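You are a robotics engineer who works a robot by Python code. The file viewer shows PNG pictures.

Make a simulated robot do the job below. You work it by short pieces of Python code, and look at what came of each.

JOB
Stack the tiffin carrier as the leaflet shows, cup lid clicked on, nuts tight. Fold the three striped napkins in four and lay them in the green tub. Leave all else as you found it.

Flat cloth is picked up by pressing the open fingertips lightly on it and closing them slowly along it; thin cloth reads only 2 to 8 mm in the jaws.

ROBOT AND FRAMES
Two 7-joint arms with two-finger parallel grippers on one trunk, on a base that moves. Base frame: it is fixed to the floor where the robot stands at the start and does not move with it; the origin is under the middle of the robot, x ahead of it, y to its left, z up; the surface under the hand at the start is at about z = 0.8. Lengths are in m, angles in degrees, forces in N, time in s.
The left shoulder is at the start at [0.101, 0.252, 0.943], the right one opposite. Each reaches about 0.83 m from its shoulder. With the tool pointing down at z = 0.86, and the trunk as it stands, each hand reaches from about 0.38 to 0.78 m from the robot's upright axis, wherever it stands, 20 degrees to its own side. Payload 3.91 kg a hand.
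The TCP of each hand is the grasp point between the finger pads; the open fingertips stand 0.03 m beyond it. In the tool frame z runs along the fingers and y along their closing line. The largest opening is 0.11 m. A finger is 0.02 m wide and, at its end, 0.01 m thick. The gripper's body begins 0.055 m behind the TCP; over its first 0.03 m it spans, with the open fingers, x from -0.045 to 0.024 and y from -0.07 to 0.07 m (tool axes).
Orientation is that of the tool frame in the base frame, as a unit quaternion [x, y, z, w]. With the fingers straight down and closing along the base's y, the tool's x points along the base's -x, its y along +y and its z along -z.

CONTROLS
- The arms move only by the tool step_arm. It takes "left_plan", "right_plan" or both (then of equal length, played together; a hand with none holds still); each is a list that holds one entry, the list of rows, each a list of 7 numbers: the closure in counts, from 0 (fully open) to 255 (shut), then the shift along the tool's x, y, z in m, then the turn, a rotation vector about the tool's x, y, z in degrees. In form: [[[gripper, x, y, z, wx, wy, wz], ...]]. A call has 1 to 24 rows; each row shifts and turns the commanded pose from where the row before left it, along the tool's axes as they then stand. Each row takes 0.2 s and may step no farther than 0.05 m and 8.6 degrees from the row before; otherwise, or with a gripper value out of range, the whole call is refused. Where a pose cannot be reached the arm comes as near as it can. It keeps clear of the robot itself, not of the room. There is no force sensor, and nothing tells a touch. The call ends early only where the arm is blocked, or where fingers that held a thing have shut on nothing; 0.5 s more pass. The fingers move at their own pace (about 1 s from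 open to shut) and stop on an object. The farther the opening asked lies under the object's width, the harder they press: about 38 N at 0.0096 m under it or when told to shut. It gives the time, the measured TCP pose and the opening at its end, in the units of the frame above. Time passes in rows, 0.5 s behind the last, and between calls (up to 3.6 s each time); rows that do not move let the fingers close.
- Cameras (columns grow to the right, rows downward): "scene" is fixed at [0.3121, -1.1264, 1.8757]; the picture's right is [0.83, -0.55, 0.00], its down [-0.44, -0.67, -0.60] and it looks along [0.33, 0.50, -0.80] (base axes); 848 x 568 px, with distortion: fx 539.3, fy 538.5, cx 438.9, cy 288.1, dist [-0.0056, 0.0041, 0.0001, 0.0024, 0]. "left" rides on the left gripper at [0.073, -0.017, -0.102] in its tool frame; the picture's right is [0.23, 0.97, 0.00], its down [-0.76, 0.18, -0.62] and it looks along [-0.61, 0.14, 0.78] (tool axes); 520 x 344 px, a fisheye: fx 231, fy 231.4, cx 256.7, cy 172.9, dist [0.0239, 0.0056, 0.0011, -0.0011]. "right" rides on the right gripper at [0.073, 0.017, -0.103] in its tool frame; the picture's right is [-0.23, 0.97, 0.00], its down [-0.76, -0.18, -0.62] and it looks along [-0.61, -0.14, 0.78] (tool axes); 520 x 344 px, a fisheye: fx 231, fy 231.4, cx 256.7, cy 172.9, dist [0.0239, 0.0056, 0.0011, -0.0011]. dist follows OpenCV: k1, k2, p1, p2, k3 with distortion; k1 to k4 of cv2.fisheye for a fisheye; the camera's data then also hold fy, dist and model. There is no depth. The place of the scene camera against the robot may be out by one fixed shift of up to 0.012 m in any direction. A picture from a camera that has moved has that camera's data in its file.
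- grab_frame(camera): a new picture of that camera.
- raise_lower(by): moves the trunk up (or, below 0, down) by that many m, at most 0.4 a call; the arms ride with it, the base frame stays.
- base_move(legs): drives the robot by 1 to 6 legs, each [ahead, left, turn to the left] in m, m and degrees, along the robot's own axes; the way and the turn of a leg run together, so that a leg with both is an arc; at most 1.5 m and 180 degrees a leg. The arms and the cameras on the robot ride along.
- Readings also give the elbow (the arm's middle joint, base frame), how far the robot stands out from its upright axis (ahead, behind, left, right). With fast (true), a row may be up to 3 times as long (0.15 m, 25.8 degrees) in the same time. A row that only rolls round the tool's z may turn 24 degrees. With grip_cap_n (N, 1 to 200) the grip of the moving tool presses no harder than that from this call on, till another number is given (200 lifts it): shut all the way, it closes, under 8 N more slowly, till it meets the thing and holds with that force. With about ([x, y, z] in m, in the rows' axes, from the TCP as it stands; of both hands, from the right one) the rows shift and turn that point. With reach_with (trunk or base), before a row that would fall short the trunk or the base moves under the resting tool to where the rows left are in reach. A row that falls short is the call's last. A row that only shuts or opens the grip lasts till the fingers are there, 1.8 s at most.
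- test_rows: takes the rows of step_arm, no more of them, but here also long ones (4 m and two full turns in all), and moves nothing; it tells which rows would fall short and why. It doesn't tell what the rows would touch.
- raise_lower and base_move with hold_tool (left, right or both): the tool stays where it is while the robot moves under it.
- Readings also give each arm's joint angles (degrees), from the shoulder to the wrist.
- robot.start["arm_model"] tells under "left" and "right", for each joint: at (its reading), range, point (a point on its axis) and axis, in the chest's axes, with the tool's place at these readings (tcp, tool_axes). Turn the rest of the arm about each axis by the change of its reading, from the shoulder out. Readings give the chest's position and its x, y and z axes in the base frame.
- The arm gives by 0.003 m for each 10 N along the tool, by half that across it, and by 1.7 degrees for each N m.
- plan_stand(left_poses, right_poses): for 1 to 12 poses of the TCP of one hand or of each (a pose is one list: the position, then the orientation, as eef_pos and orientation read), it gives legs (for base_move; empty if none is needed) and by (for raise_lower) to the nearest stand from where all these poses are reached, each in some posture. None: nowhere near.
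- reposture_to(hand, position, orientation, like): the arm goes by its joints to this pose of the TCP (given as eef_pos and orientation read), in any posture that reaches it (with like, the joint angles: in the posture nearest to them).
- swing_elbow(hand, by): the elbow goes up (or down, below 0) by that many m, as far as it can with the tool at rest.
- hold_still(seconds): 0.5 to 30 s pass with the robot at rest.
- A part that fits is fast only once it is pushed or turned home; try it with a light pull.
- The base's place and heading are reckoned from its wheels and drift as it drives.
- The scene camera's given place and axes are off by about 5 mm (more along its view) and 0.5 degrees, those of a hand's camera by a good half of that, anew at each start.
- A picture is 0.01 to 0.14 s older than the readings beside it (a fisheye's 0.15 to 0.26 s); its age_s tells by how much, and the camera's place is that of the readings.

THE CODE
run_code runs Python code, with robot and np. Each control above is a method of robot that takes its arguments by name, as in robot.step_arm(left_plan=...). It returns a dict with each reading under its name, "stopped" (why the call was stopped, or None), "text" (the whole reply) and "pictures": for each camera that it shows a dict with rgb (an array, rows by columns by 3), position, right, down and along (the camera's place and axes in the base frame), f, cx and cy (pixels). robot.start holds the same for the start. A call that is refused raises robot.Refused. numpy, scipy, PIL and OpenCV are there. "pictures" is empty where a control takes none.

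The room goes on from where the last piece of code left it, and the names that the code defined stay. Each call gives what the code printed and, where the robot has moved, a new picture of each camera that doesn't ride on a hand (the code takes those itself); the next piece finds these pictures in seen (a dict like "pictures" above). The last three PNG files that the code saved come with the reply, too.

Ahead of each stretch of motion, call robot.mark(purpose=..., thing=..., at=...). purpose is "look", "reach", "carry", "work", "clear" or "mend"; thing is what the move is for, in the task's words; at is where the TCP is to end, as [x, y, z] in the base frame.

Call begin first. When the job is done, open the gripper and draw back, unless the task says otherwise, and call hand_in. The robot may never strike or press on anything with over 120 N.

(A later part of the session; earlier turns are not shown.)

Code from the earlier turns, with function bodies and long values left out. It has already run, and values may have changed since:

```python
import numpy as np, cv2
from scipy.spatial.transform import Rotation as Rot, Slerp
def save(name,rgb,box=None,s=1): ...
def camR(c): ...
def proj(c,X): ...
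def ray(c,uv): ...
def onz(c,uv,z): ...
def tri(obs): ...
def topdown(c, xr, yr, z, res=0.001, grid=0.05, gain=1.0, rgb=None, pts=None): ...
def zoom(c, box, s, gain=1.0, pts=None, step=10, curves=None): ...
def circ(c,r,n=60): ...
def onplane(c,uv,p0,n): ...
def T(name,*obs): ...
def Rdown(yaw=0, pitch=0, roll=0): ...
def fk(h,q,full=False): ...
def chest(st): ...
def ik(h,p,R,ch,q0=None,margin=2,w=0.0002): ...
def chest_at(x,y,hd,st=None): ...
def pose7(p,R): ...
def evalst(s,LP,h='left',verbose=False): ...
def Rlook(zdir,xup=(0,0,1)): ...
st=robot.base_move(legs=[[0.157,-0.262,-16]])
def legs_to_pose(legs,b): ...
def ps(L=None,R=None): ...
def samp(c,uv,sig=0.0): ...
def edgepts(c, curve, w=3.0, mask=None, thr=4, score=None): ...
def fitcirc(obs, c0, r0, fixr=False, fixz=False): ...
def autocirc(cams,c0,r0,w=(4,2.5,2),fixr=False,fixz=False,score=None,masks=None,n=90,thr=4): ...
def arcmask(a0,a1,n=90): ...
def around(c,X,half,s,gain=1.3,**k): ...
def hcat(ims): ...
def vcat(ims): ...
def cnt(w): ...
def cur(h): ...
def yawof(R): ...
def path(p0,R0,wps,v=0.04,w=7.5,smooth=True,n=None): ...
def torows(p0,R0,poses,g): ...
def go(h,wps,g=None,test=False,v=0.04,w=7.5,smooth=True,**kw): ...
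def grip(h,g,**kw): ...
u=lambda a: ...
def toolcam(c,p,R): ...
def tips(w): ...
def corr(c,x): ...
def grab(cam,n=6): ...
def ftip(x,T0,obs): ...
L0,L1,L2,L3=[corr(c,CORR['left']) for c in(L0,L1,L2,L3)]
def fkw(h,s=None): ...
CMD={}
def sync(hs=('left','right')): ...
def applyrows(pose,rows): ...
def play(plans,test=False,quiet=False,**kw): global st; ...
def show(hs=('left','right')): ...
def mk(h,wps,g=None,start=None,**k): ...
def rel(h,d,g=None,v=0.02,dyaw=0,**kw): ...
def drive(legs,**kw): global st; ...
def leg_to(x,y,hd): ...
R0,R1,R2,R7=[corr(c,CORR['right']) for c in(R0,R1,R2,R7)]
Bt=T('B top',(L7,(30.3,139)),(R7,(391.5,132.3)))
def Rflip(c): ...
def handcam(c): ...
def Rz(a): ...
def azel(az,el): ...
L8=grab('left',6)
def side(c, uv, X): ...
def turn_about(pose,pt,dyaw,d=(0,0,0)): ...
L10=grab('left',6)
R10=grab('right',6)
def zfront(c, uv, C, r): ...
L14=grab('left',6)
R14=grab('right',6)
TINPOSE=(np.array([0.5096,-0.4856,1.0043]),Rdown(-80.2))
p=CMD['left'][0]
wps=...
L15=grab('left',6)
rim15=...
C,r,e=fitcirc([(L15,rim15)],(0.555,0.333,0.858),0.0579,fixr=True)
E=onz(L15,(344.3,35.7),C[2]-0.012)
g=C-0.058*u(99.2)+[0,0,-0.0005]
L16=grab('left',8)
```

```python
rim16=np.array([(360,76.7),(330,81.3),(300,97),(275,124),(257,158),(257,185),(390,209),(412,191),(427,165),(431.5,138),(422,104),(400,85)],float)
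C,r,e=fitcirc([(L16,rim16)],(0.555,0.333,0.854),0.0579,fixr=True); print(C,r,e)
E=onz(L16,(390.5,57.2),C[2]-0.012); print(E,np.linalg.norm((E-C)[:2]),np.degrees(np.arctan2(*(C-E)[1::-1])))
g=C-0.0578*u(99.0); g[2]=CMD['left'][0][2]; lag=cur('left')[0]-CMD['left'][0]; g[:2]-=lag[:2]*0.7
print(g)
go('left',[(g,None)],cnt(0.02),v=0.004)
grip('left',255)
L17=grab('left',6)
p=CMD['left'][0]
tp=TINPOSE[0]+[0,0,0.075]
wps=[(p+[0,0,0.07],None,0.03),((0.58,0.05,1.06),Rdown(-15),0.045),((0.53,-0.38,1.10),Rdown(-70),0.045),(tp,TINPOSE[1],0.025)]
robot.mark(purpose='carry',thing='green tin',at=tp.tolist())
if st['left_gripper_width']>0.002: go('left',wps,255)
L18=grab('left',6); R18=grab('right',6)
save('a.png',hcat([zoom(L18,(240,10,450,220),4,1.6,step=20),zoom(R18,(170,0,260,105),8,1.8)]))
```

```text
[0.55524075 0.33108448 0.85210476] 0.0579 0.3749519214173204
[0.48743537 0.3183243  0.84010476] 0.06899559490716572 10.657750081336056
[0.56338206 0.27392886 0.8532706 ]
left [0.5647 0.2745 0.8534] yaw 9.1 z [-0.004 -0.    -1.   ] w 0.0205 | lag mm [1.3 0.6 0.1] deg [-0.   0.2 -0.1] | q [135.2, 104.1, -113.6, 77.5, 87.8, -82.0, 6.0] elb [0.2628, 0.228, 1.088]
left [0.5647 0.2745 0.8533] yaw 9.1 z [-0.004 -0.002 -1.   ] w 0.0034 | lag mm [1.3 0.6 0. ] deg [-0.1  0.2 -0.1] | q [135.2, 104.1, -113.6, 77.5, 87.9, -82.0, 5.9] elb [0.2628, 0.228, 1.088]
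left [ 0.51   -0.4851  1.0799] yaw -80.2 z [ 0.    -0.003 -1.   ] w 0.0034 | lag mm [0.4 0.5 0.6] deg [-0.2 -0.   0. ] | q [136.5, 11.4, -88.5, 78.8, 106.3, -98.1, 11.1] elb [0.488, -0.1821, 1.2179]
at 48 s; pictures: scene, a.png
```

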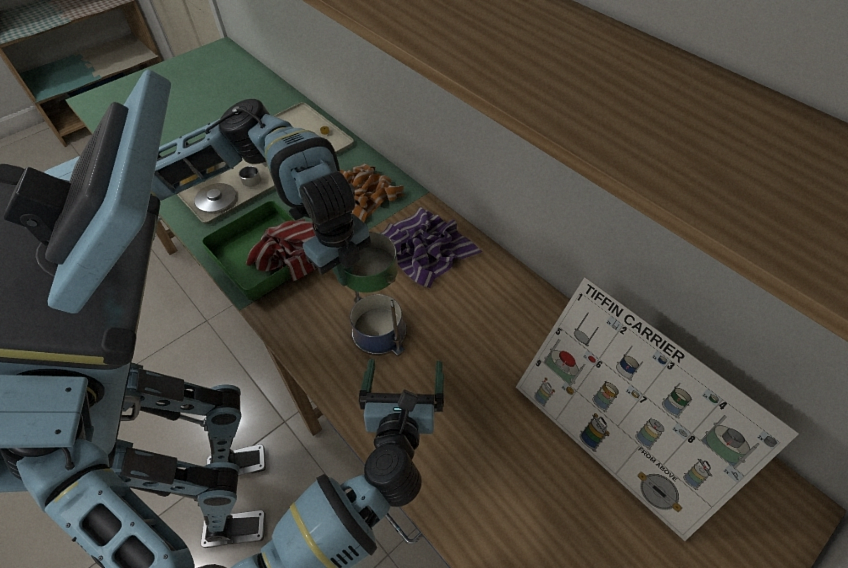

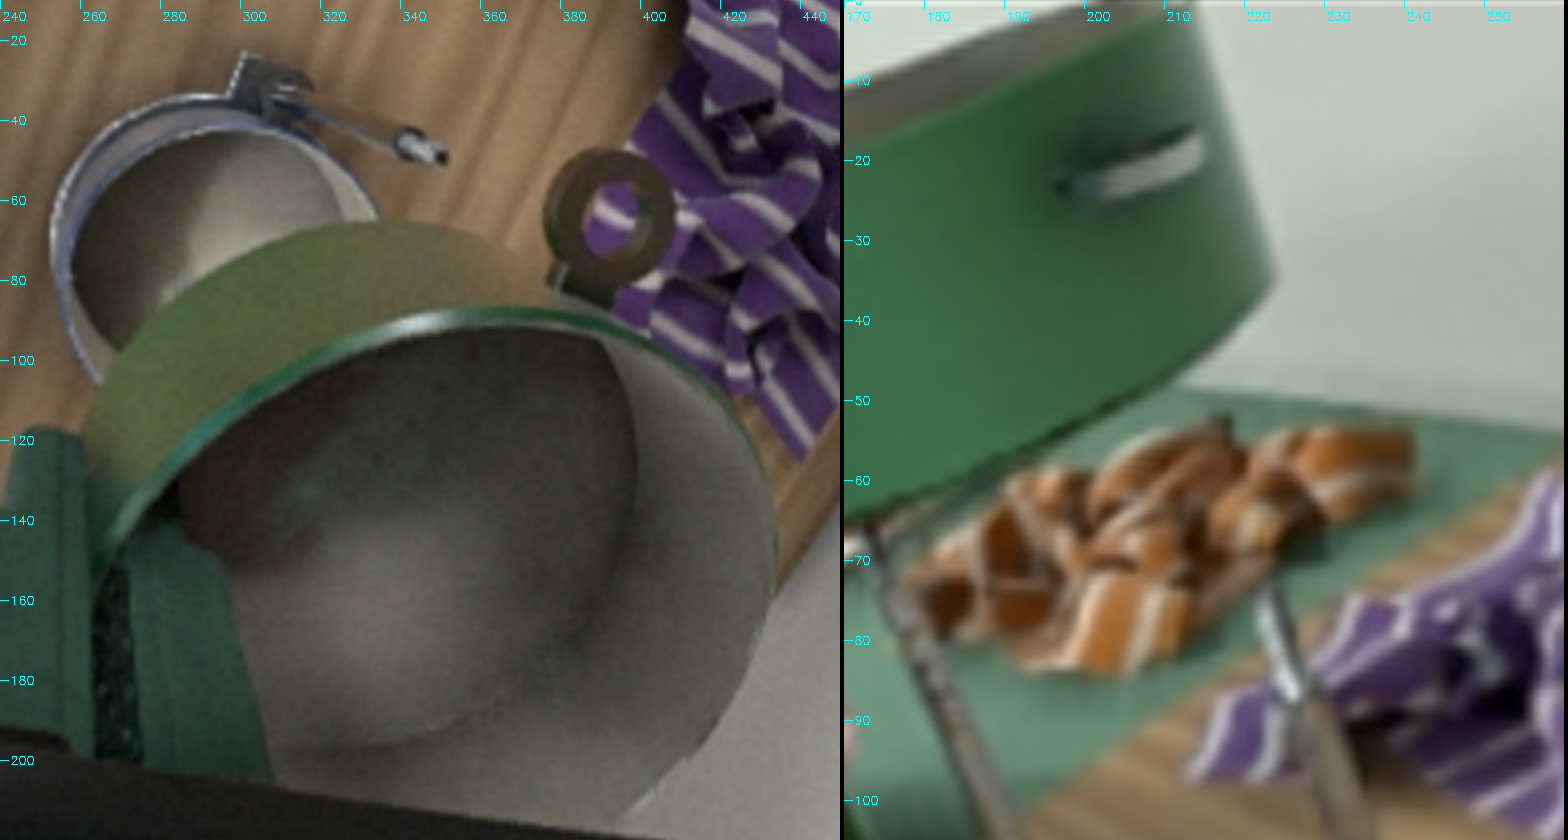

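```python
for nm,uv in [('sh',(228,87.5)),('tip',(223.3,73.3)),('earB',(206.3,19.8))]: print(nm,side(R18,uv,Bt))
print(onz(L18,(350.3,49),1.004),onz(L8,(354.5,44),1.004),onz(L18,(393.5,64.3),cur('left')[0][2]-0.0115))
tp=TINPOSE[0]+[0,0,0.018]
robot.mark(purpose='carry',thing='green tin',at=tp.tolist())
go('left',[(tp+[0,0,0.012],None,0.02),(tp,None,0.008)])
L19=grab('left',6); R19=grab('right',6)
save('a.png',hcat([zoom(L19,(350,30,420,100),10,1.6),zoom(R19,(190,35,250,105),10,1.8)]))
```

```text
sh (3.8, 0.9836)
tip (4.0, 1.0037)
earB (5.5, 1.0706)
[ 0.55293955 -0.40992711  1.004     ] [ 0.55209834 -0.40743553  1.004     ] [ 0.55242084 -0.40671028  1.0684    ]
left [ 0.5099 -0.4847  1.0225] yaw -80.0 z [-0.001 -0.002 -1.   ] w 0.0034 | lag mm [0.3 0.9 0.2] deg [-0.1  0.1  0.2] | q [131.1, 12.8, -90.5, 83.2, 101.9, -93.6, 13.1] elb [0.498, -0.1767, 1.187]
at 49 s; pictures: scene, a.png
```

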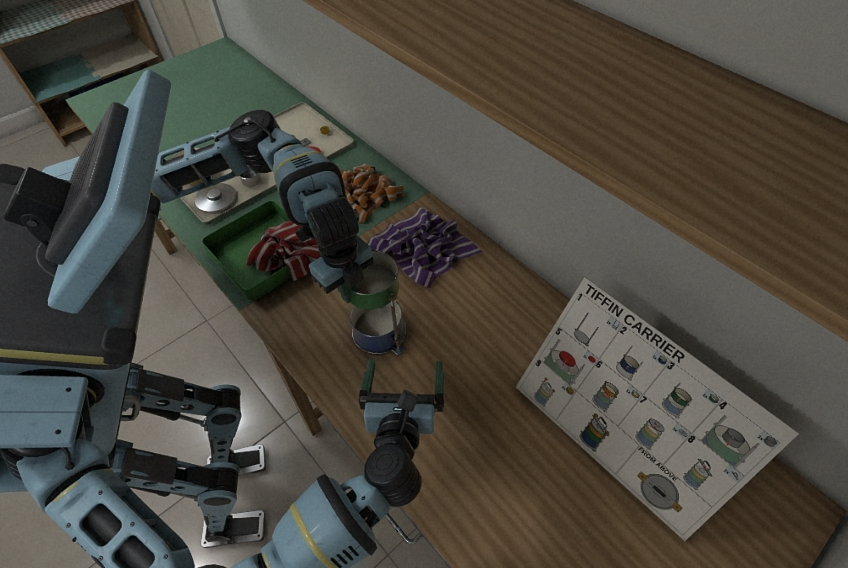

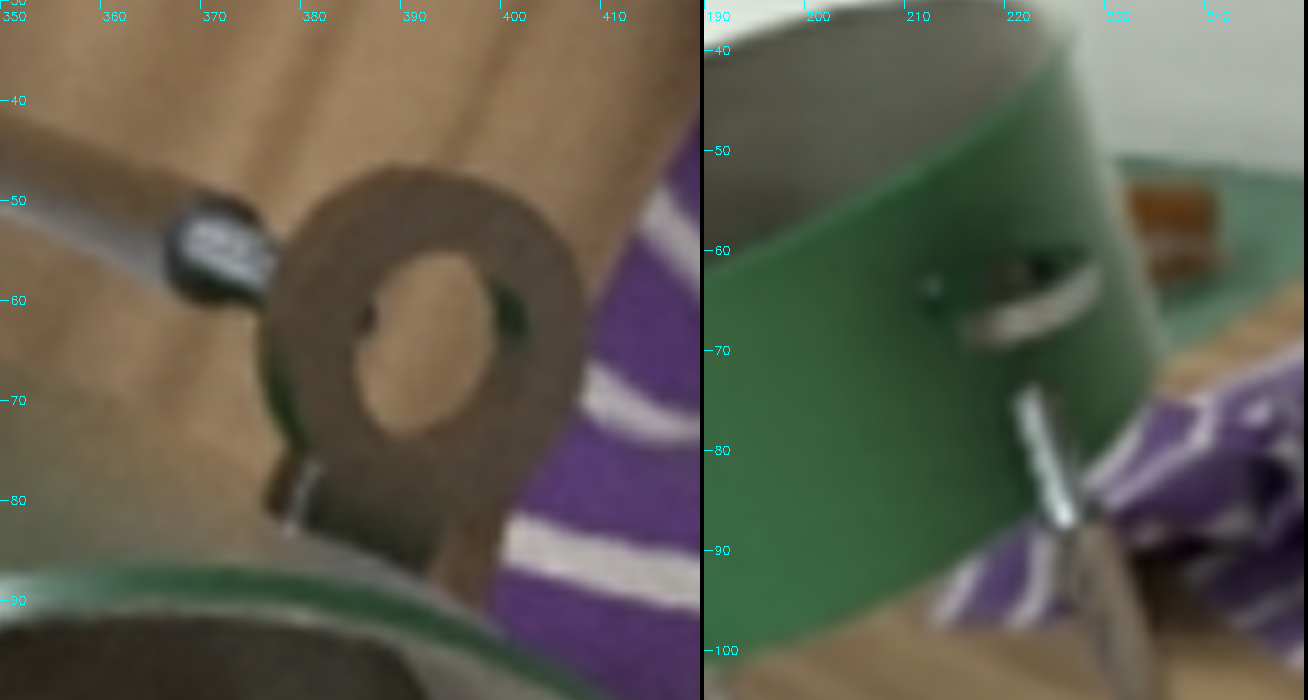

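```python
for nm,uv in [('tip',(223.3,73.3)),('earB',(221.3,63))]: print(nm,side(R19,uv,Bt))
def blend(a,b): 
    o=dict(a); ga=a['rgb'].mean(2); gb=b['rgb'].mean(2); o['rgb']=np.stack([ga,gb,gb],-1); return o
save('a.png',hcat([zoom(blend(L17,L19),(240,30,450,230),3.8,1.6,step=20),zoom(blend(L10,L19),(240,30,450,230),3.8,1.6,step=20)]))
save('b.png',hcat([zoom(R10,(130,20,250,120),6.5,1.8),zoom(R19,(130,20,250,120),6.5,1.8)]))
```

```text
tip (4.1, 1.0037)
earB (5.8, 1.017)
at 49 s; pictures: a.png, b.png
```

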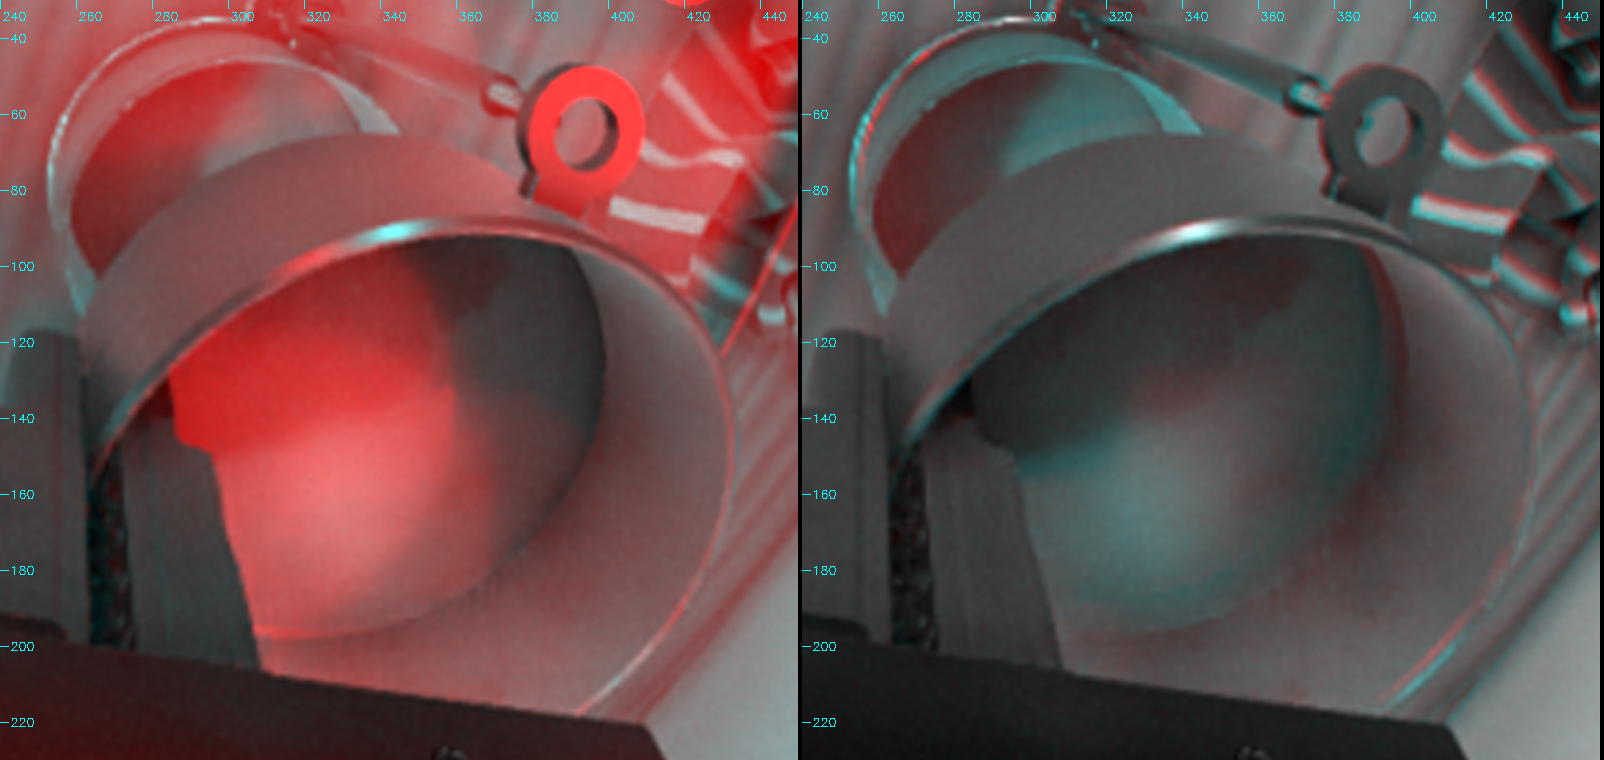

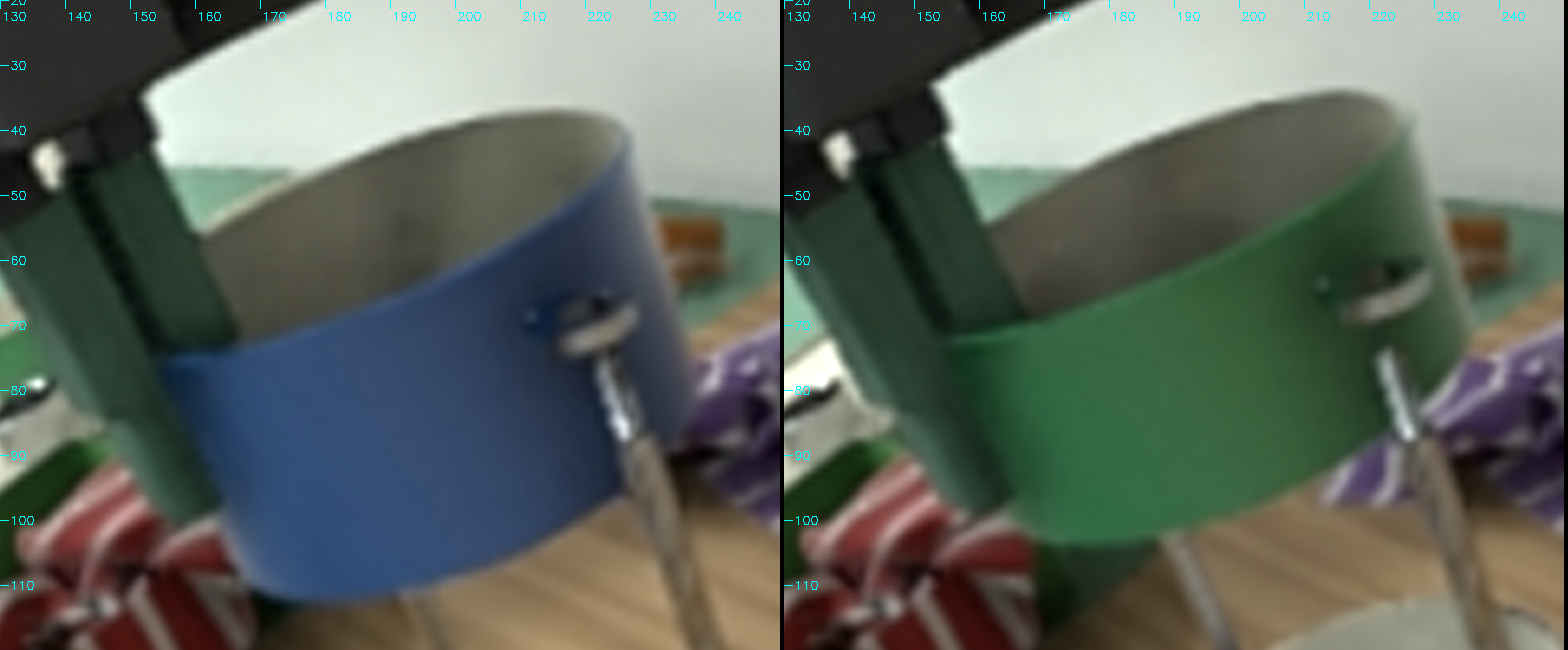

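```python
tg=turn_about(CMD['left'],(0.551,-0.4075,1.0),-0.8,(-0.0003,-0.0005,-0.019))
go('left',[(tg[0]+[0,0,0.014],tg[1],0.004),(tg[0],None,0.006)])
L20=grab('left',6); R20=grab('right',6)
save('a.png',hcat([zoom(L20,(350,30,420,100),10,1.6),zoom(R20,(195,50,255,120),10,1.8)]))
```

```text
left [ 0.5084 -0.4853  1.0041] yaw -80.9 z [ 0.003 -0.003 -1.   ] w 0.0034 | lag mm [0.2 0.2 0.8] deg [-0.1 -0.2  0.1] | q [130.4, 13.1, -92.3, 84.6, 101.1, -91.3, 13.0] elb [0.499, -0.1761, 1.1808]
at 51 s; pictures: scene, a.png
```

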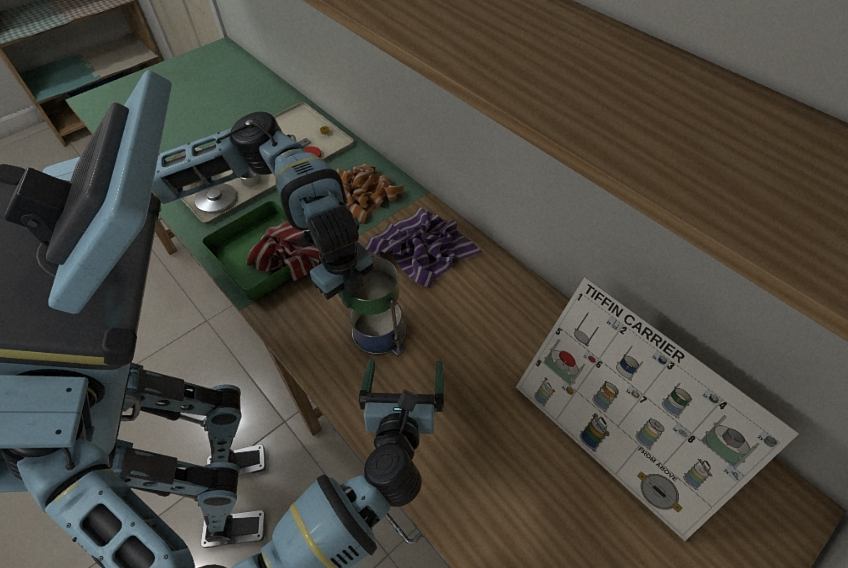

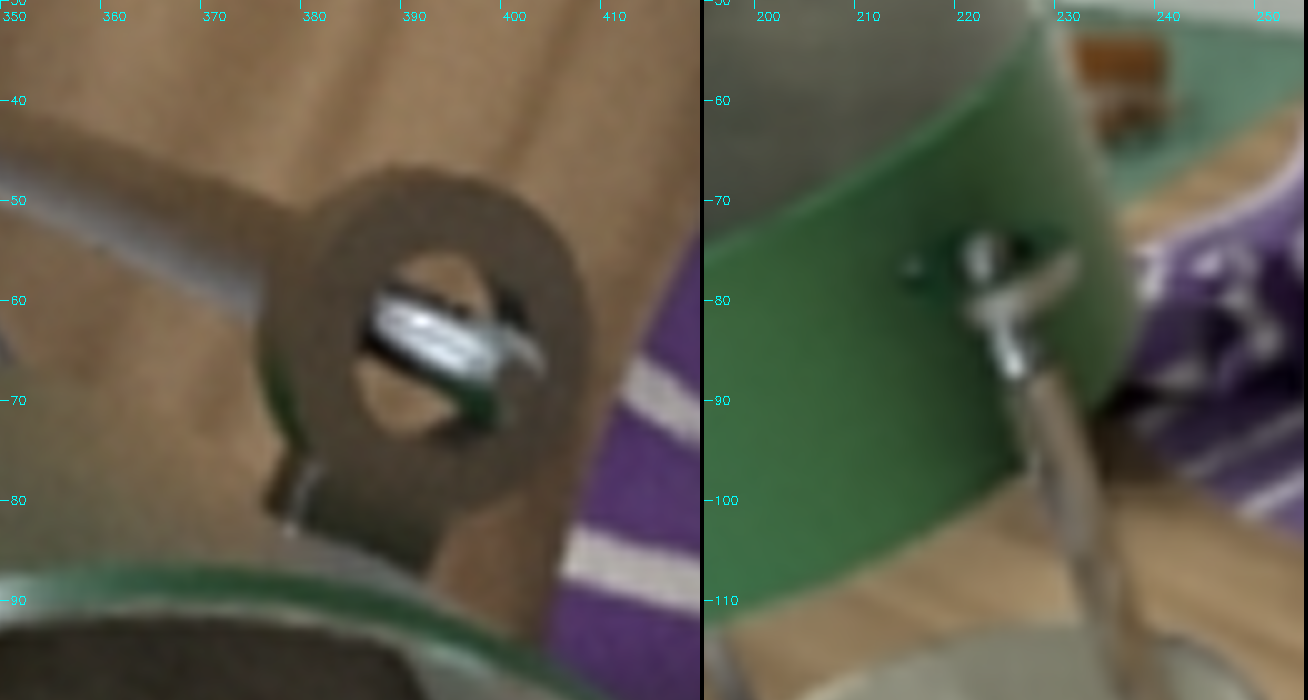

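```python
def lagz(h='left'): return float(cur(h)[0][2]-CMD[h][0][2])
robot.mark(purpose='carry',thing='green tin',at=[0.5085,-0.486,0.92])
rel('left',(0,0,-0.022),v=0.008)
if lagz()<0.0015:
    p=CMD['left'][0]
    go('left',[((p[0]+0.0003,p[1]-0.0003,0.935),None,0.018),((p[0]+0.0003,p[1]-0.0003,0.922),None,0.006)])
R21=grab('right',6); L21=grab('left',6)
save('a.png',hcat([zoom(R21,(160,90,290,200),6,1.8),zoom(L21,(260,10,450,200),3.5,1.8,step=20)]))
```

```text
left [ 0.5079 -0.4843  0.9869] yaw -80.7 z [ 0.021  0.019 -1.   ] w 0.0038 | lag mm [-0.3  1.2  5.6] deg [ 1.1 -1.2  0.2] | q [129.1, 12.6, -93.5, 85.1, 99.2, -90.9, 13.8] elb [0.5, -0.18, 1.173]
at 52 s; pictures: scene, a.png
```

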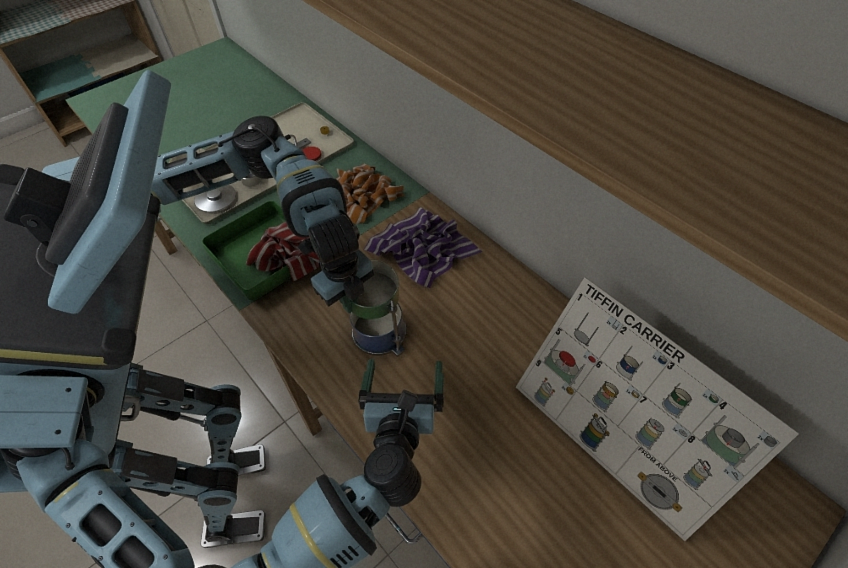

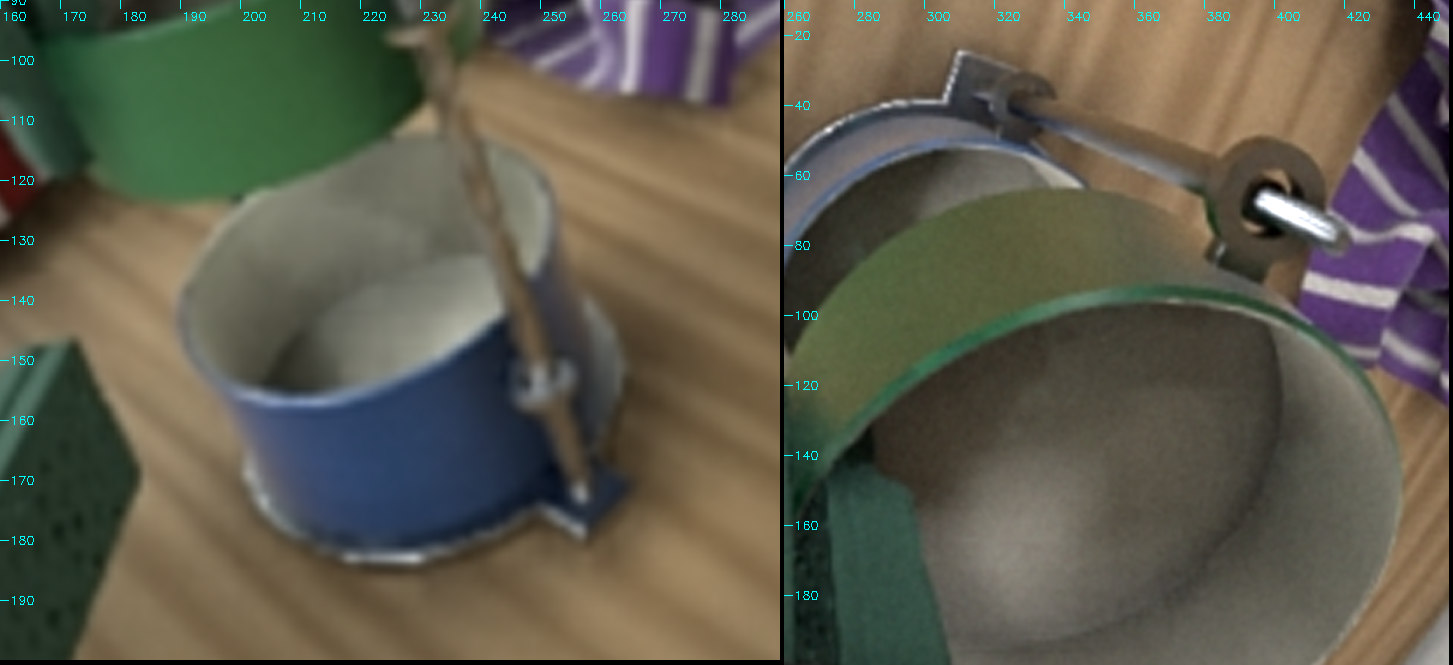

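```python
save('a.png',hcat([zoom(L21,(365,35,435,105),12,2.2),zoom(R21,(200,60,260,130),12,1.8)]))
```

```text
at 52 s; pictures: a.png
```

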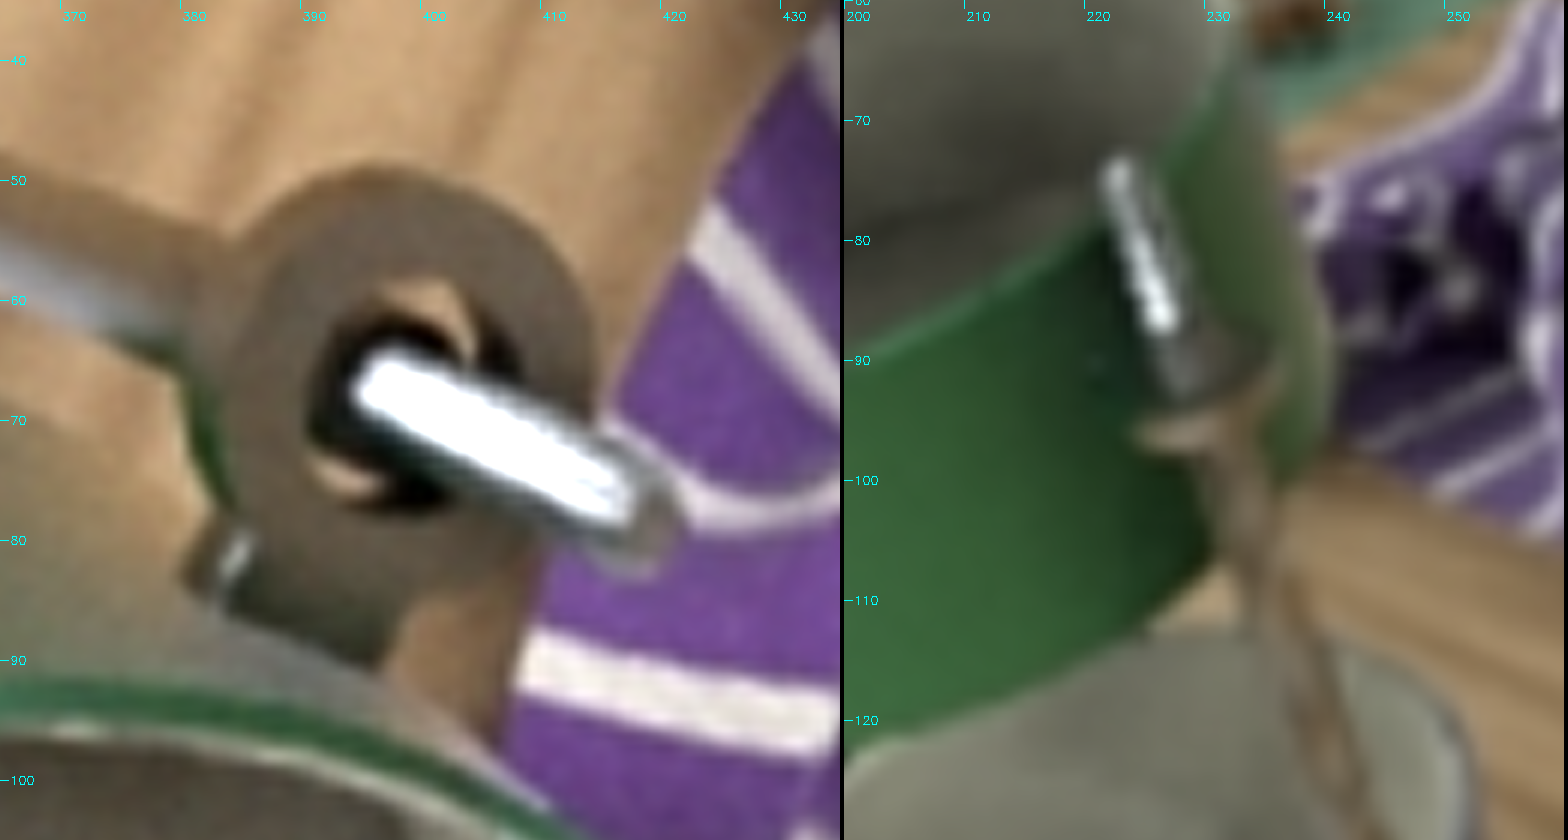

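```python
robot.mark(purpose='mend',thing='green tin',at=[0.5095,-0.4855,0.98])
p,R=CMD['left']
tg=turn_about((p,R),(0.573,-0.546,1.0),-0.3,(0.0006,0,0))
go('left',[((tg[0][0],tg[0][1],0.993),tg[1],0.008)])
L22=grab('left',6)
save('a.png',zoom(L22,(365,35,435,105),12,2.2))
```

```text
left [ 0.5087 -0.4846  0.9933] yaw -81.5 z [ 0.    -0.003 -1.   ] w 0.0034 | lag mm [-0.4  0.6  0.3] deg [-0.2 -0.  -0.2] | q [129.1, 13.2, -92.3, 84.9, 100.0, -90.8, 12.6] elb [0.5011, -0.1759, 1.1729]
at 53 s; pictures: scene, a.png
```

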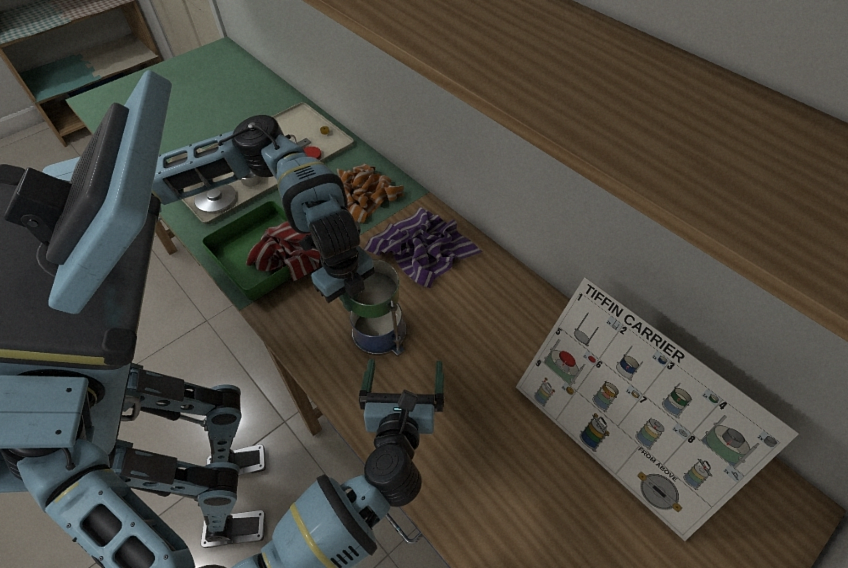

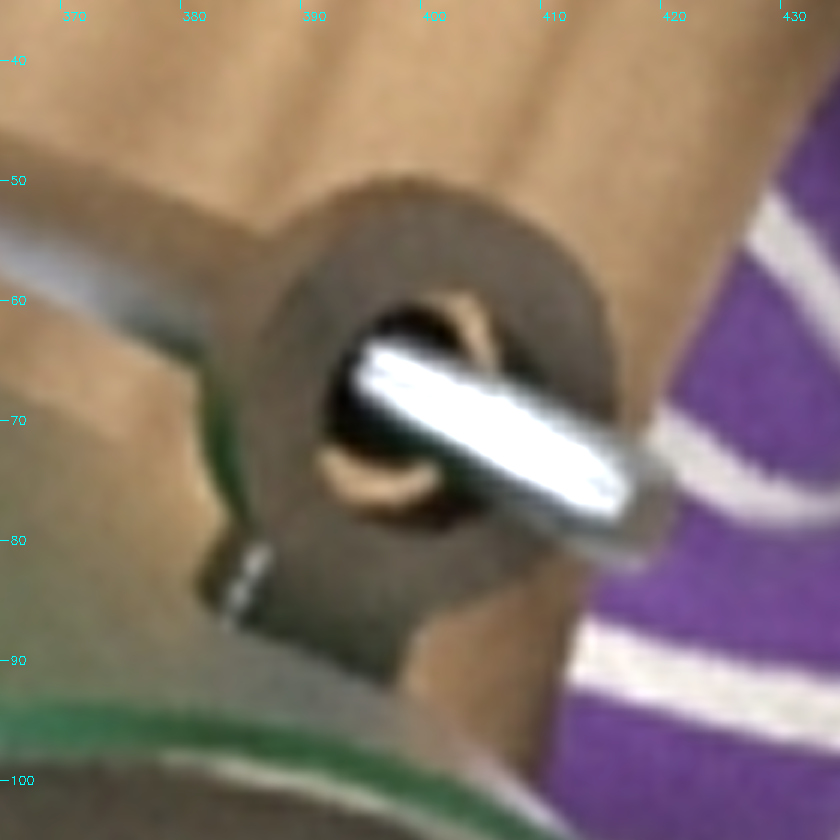

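```python
robot.mark(purpose='carry',thing='green tin',at=[0.509,-0.4855,0.918])
rel('left',(0,0.0002,-0.012),v=0.006)
if lagz()<0.0015:
    p=CMD['left'][0]
    go('left',[((p[0],p[1]-0.0003,0.935),None,0.018),((p[0],p[1]-0.0003,0.922),None,0.006)])
R23=grab('right',6); L23=grab('left',6)
save('a.png',hcat([zoom(R23,(160,90,290,200),6,1.8),zoom(L23,(260,10,450,200),3.5,1.8,step=20)]))
```

```text
left [ 0.509  -0.4845  0.9812] yaw -81.4 z [ 0.  0. -1.] w 0.0034 | lag mm [-0.1  0.5  0.2] deg [ 0.   0.  -0.1] | q [127.9, 13.3, -92.9, 85.3, 99.0, -90.0, 12.8] elb [0.502, -0.176, 1.166]
left [ 0.5087 -0.4843  0.9225] yaw -81.4 z [ 0.    -0.003 -1.   ] w 0.0034 | lag mm [-0.4  1.   0.5] deg [-0.2 -0.  -0.1] | q [123.5, 13.4, -96.7, 86.4, 95.0, -84.6, 13.6] elb [0.5049, -0.176, 1.1381]
at 55 s; pictures: scene, a.png
```

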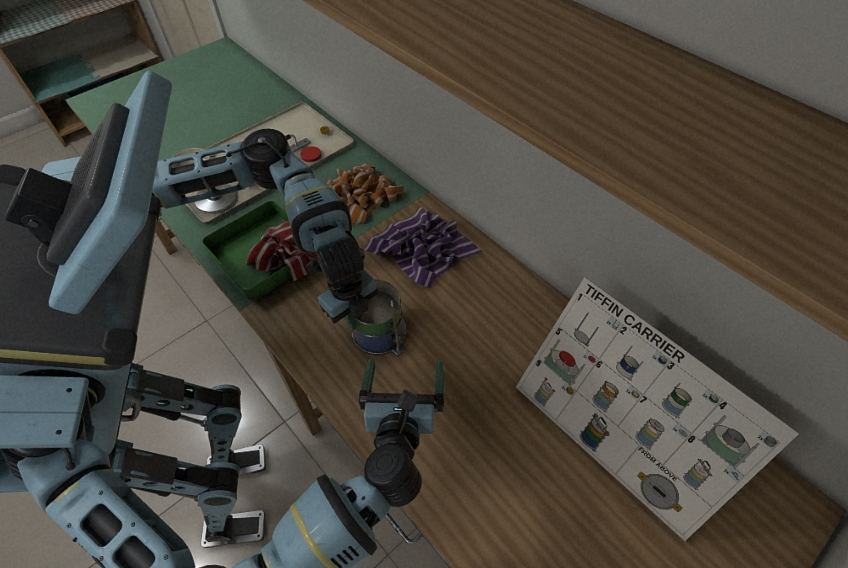

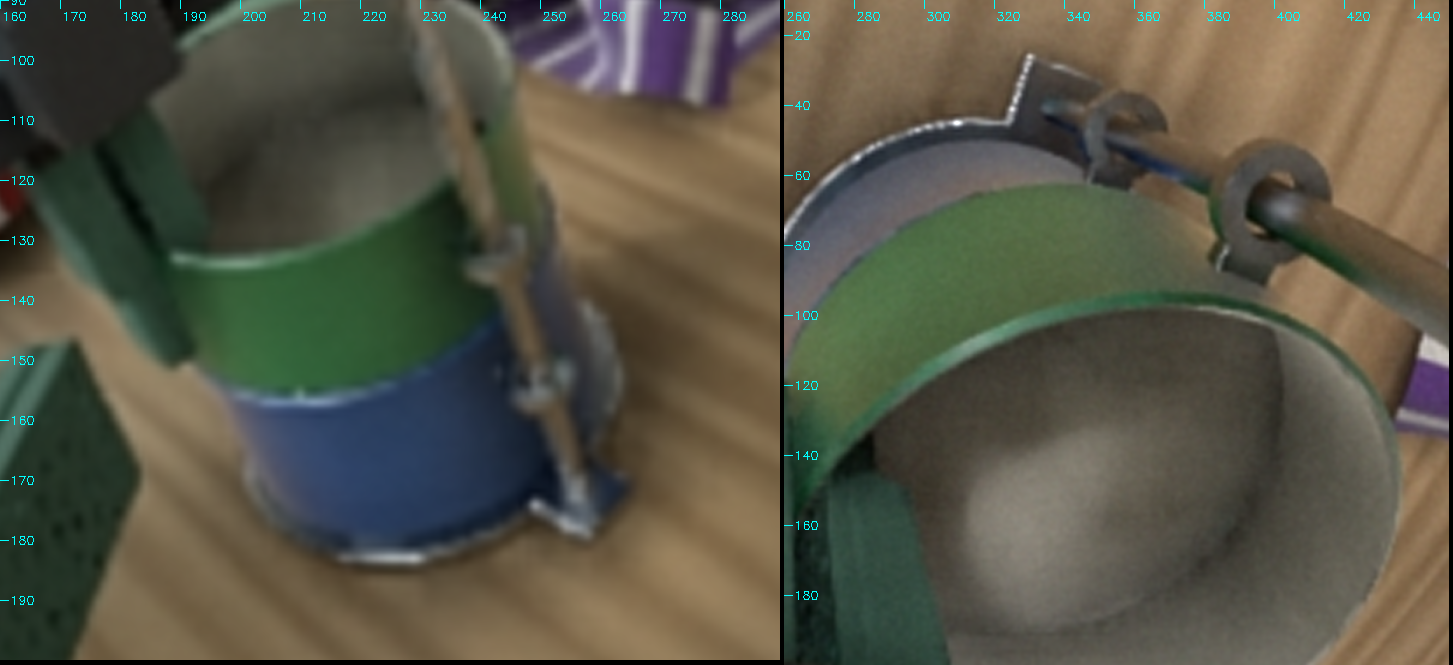

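```python
def tilt_about(pose,pt,rv,d=(0,0,0)):
    p,R=pose; pt=np.array(pt,float); Q=Rot.from_rotvec(np.radians(rv)); return (pt+Q.apply(p-pt)+np.array(d),Q*R)
tg=tilt_about(CMD['left'],(0.566,-0.476,0.895),-2.0*u(9),(0,0,-0.0055))
go('left',[tg],v=0.003)
R24=grab('right',6); L24=grab('left',6)
save('a.png',hcat([zoom(R24,(160,90,290,200),6,1.8),zoom(L24,(260,10,450,200),3.5,1.8,step=20)]))
```

```text
left [ 0.5083 -0.4831  0.9207] yaw -81.6 z [ 0.009 -0.039 -0.999] w 0.0034 | lag mm [-0.7  1.2  4.2] deg [-0.3 -0.2 -0.3] | q [123.0, 14.9, -96.4, 88.4, 93.7, -82.6, 14.2] elb [0.5079, -0.168, 1.1349]
at 56 s; pictures: scene, a.png
```

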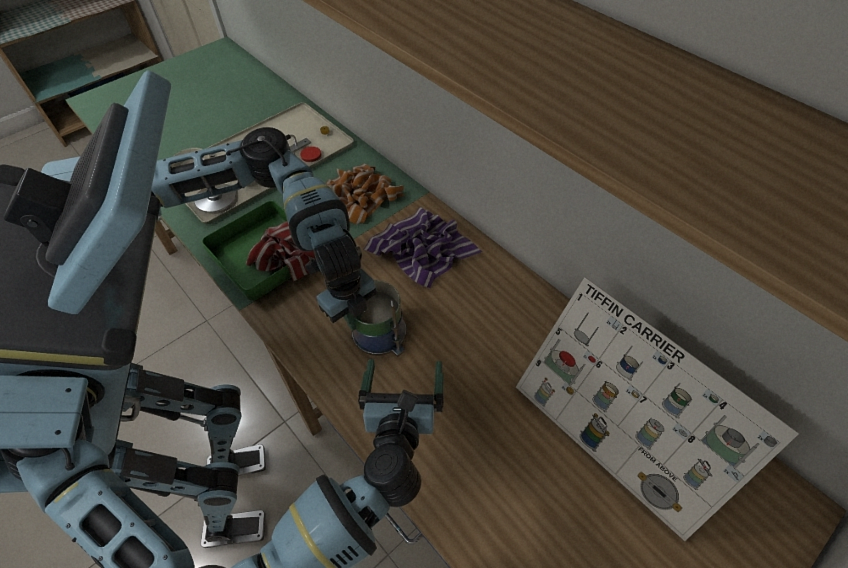

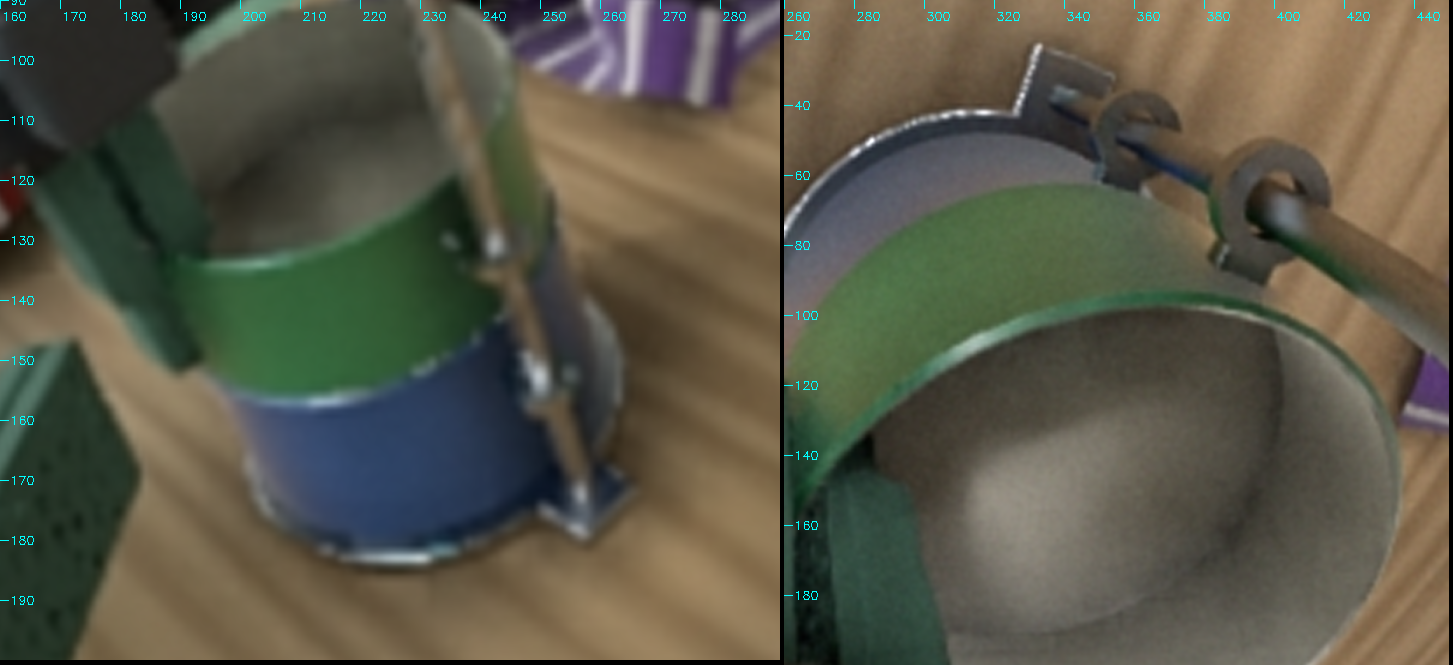

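```python
p=CMD['left'][0]
robot.mark(purpose='clear',thing='green tin',at=[p[0],p[1],1.06])
play({'left':[[cnt(0.034),0,0,-0.003,0,0,0],[cnt(0.034),0,0,0,0,0,0]]},quiet=True)
go('left',[((p[0],p[1]-0.001,0.97),Rdown(-81)),((p[0],p[1]-0.001,1.06),None)])
L25=grab('left',6); R25=grab('right',6); S25=grab('scene',8)
save('a.png',hcat([zoom(R25,(160,60,290,200),5,1.8),zoom(L25,(230,10,400,180),4.5,1.8,step=20)]))
Xc=(0.5,0.18,0.83)
save('b.png',hcat([around(L0,Xc,32,6),around(L1,Xc,24,8),around(R1,Xc,24,8),around(S25,Xc,19,10)]))
```

```text
left [ 0.5086 -0.4847  1.0604] yaw -81.2 z [-0.001 -0.002 -1.   ] w 0.0334 | lag mm [-0.4  0.6  0.4] deg [-0.1  0.1 -0.2] | q [134.7, 12.1, -88.8, 80.9, 104.8, -96.8, 11.1] elb [0.4919, -0.1788, 1.2059]
at 59 s; pictures: scene, a.png, b.png
```

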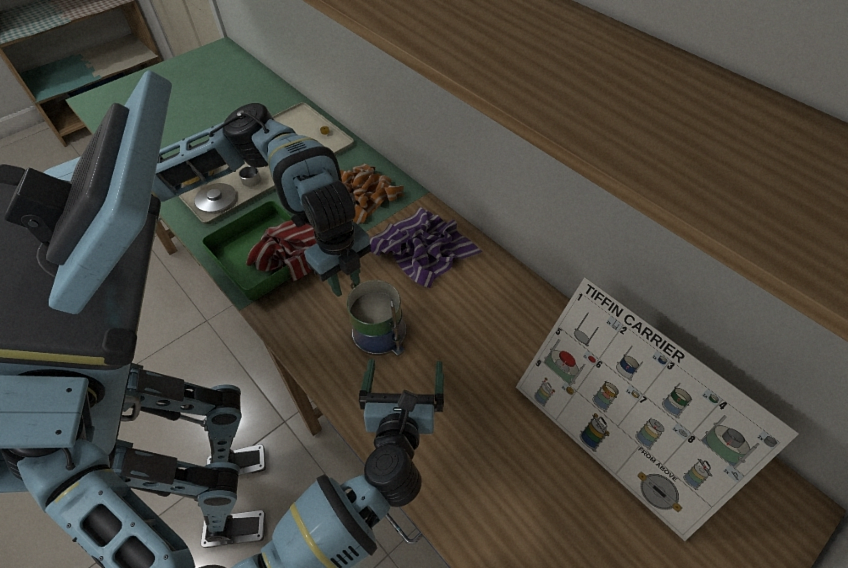

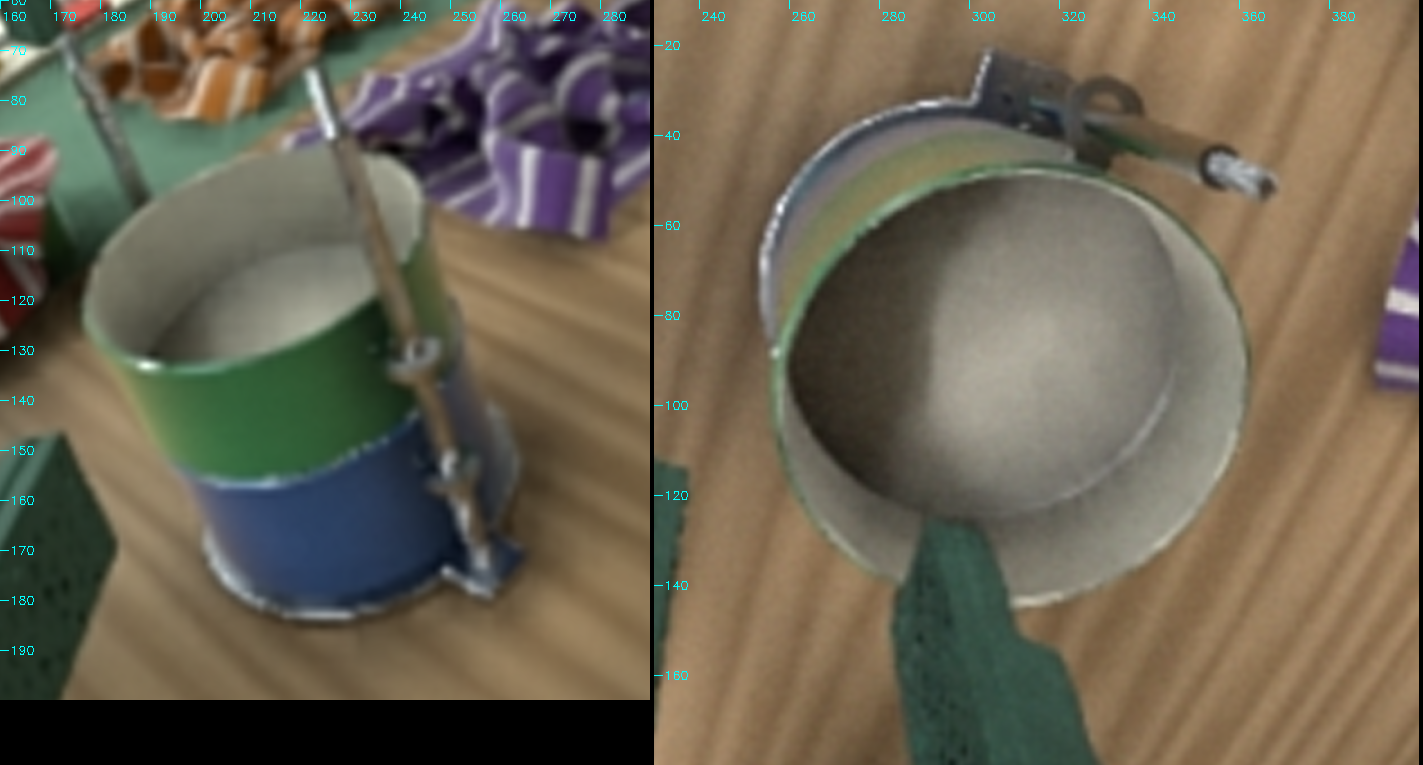

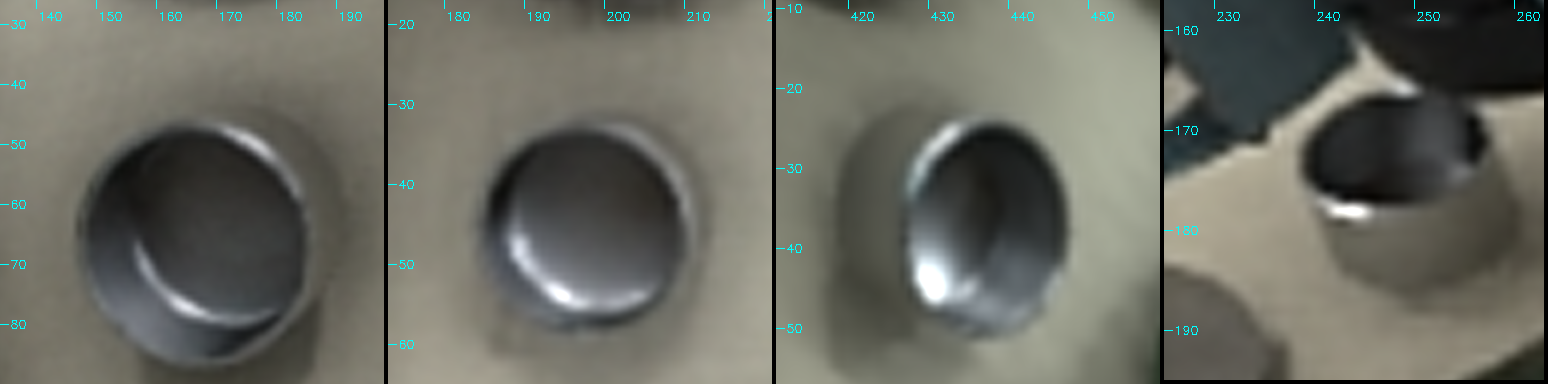

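```python
rim25=np.array([(312,45.3),(290,50.5),(270,65),(258,85),(256.7,100),(262,120),(275,134),(325,143),(345,130),(358,110),(362,90),(354,66),(338,51.5)],float)
CG,r,e=fitcirc([(L25,rim25)],(0.565,-0.477,0.922),0.0579,fixr=True); print('green on stack',CG,r,e)
Xc=T('cup',(L0,(166.5,66)),(L1,(197,45.5)),(R1,(437.3,37.5)))
T('cup',(L0,(166.5,66)),(S25,(247.8,172)))
print(fitcirc([(L15,np.array([(160,5),(163,18),(172,27),(187,32),(203,28),(214,18),(221,4)],float))],(0.5,0.18,0.838),0.028,fixz=True))
g=np.array([0.507,0.180,0.93])
wps=[((0.53,-0.36,1.075),Rdown(-65)),((0.55,-0.02,1.02),Rdown(-20),0.048),(g+[0,-0.02,0.035],Rdown(0),0.045),(g,None,0.025)]
robot.mark(purpose='reach',thing='cup',at=g.tolist())
go('left',wps,cnt(0.078))
L26=grab('left',6)
save('a.png',zoom(L26,(140,0,380,200),5,1.5,curves=[circ((0.507,0.18,0.838),0.028)],step=20))
```

```text
green on stack [ 0.56326733 -0.47496325  0.9332738 ] 0.0579 0.356669683123728
cup [0.5084 0.1817 0.834 ] [array([-0.4, -1.1]), array([0.3, 0.4]), array([0.1, 0.3])]
cup [0.5122 0.1834 0.8371] [array([-0.2,  2.3]), array([-0.9,  0.6])]
(array([0.51066652, 0.18741301, 0.838     ]), np.float64(0.026964179285176717), 0.20322143844107599)
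left [0.5077 0.1811 0.9293] yaw -0.3 z [ 0.006 -0.    -1.   ] w 0.0783 | lag mm [ 0.7  1.1 -0.7] deg [ 0.  -0.3 -0.3] | q [131.2, 114.3, -96.7, 107.8, 86.5, -95.9, 15.9] elb [0.2051, 0.2378, 1.0878]
at 63 s; pictures: scene, a.png
```

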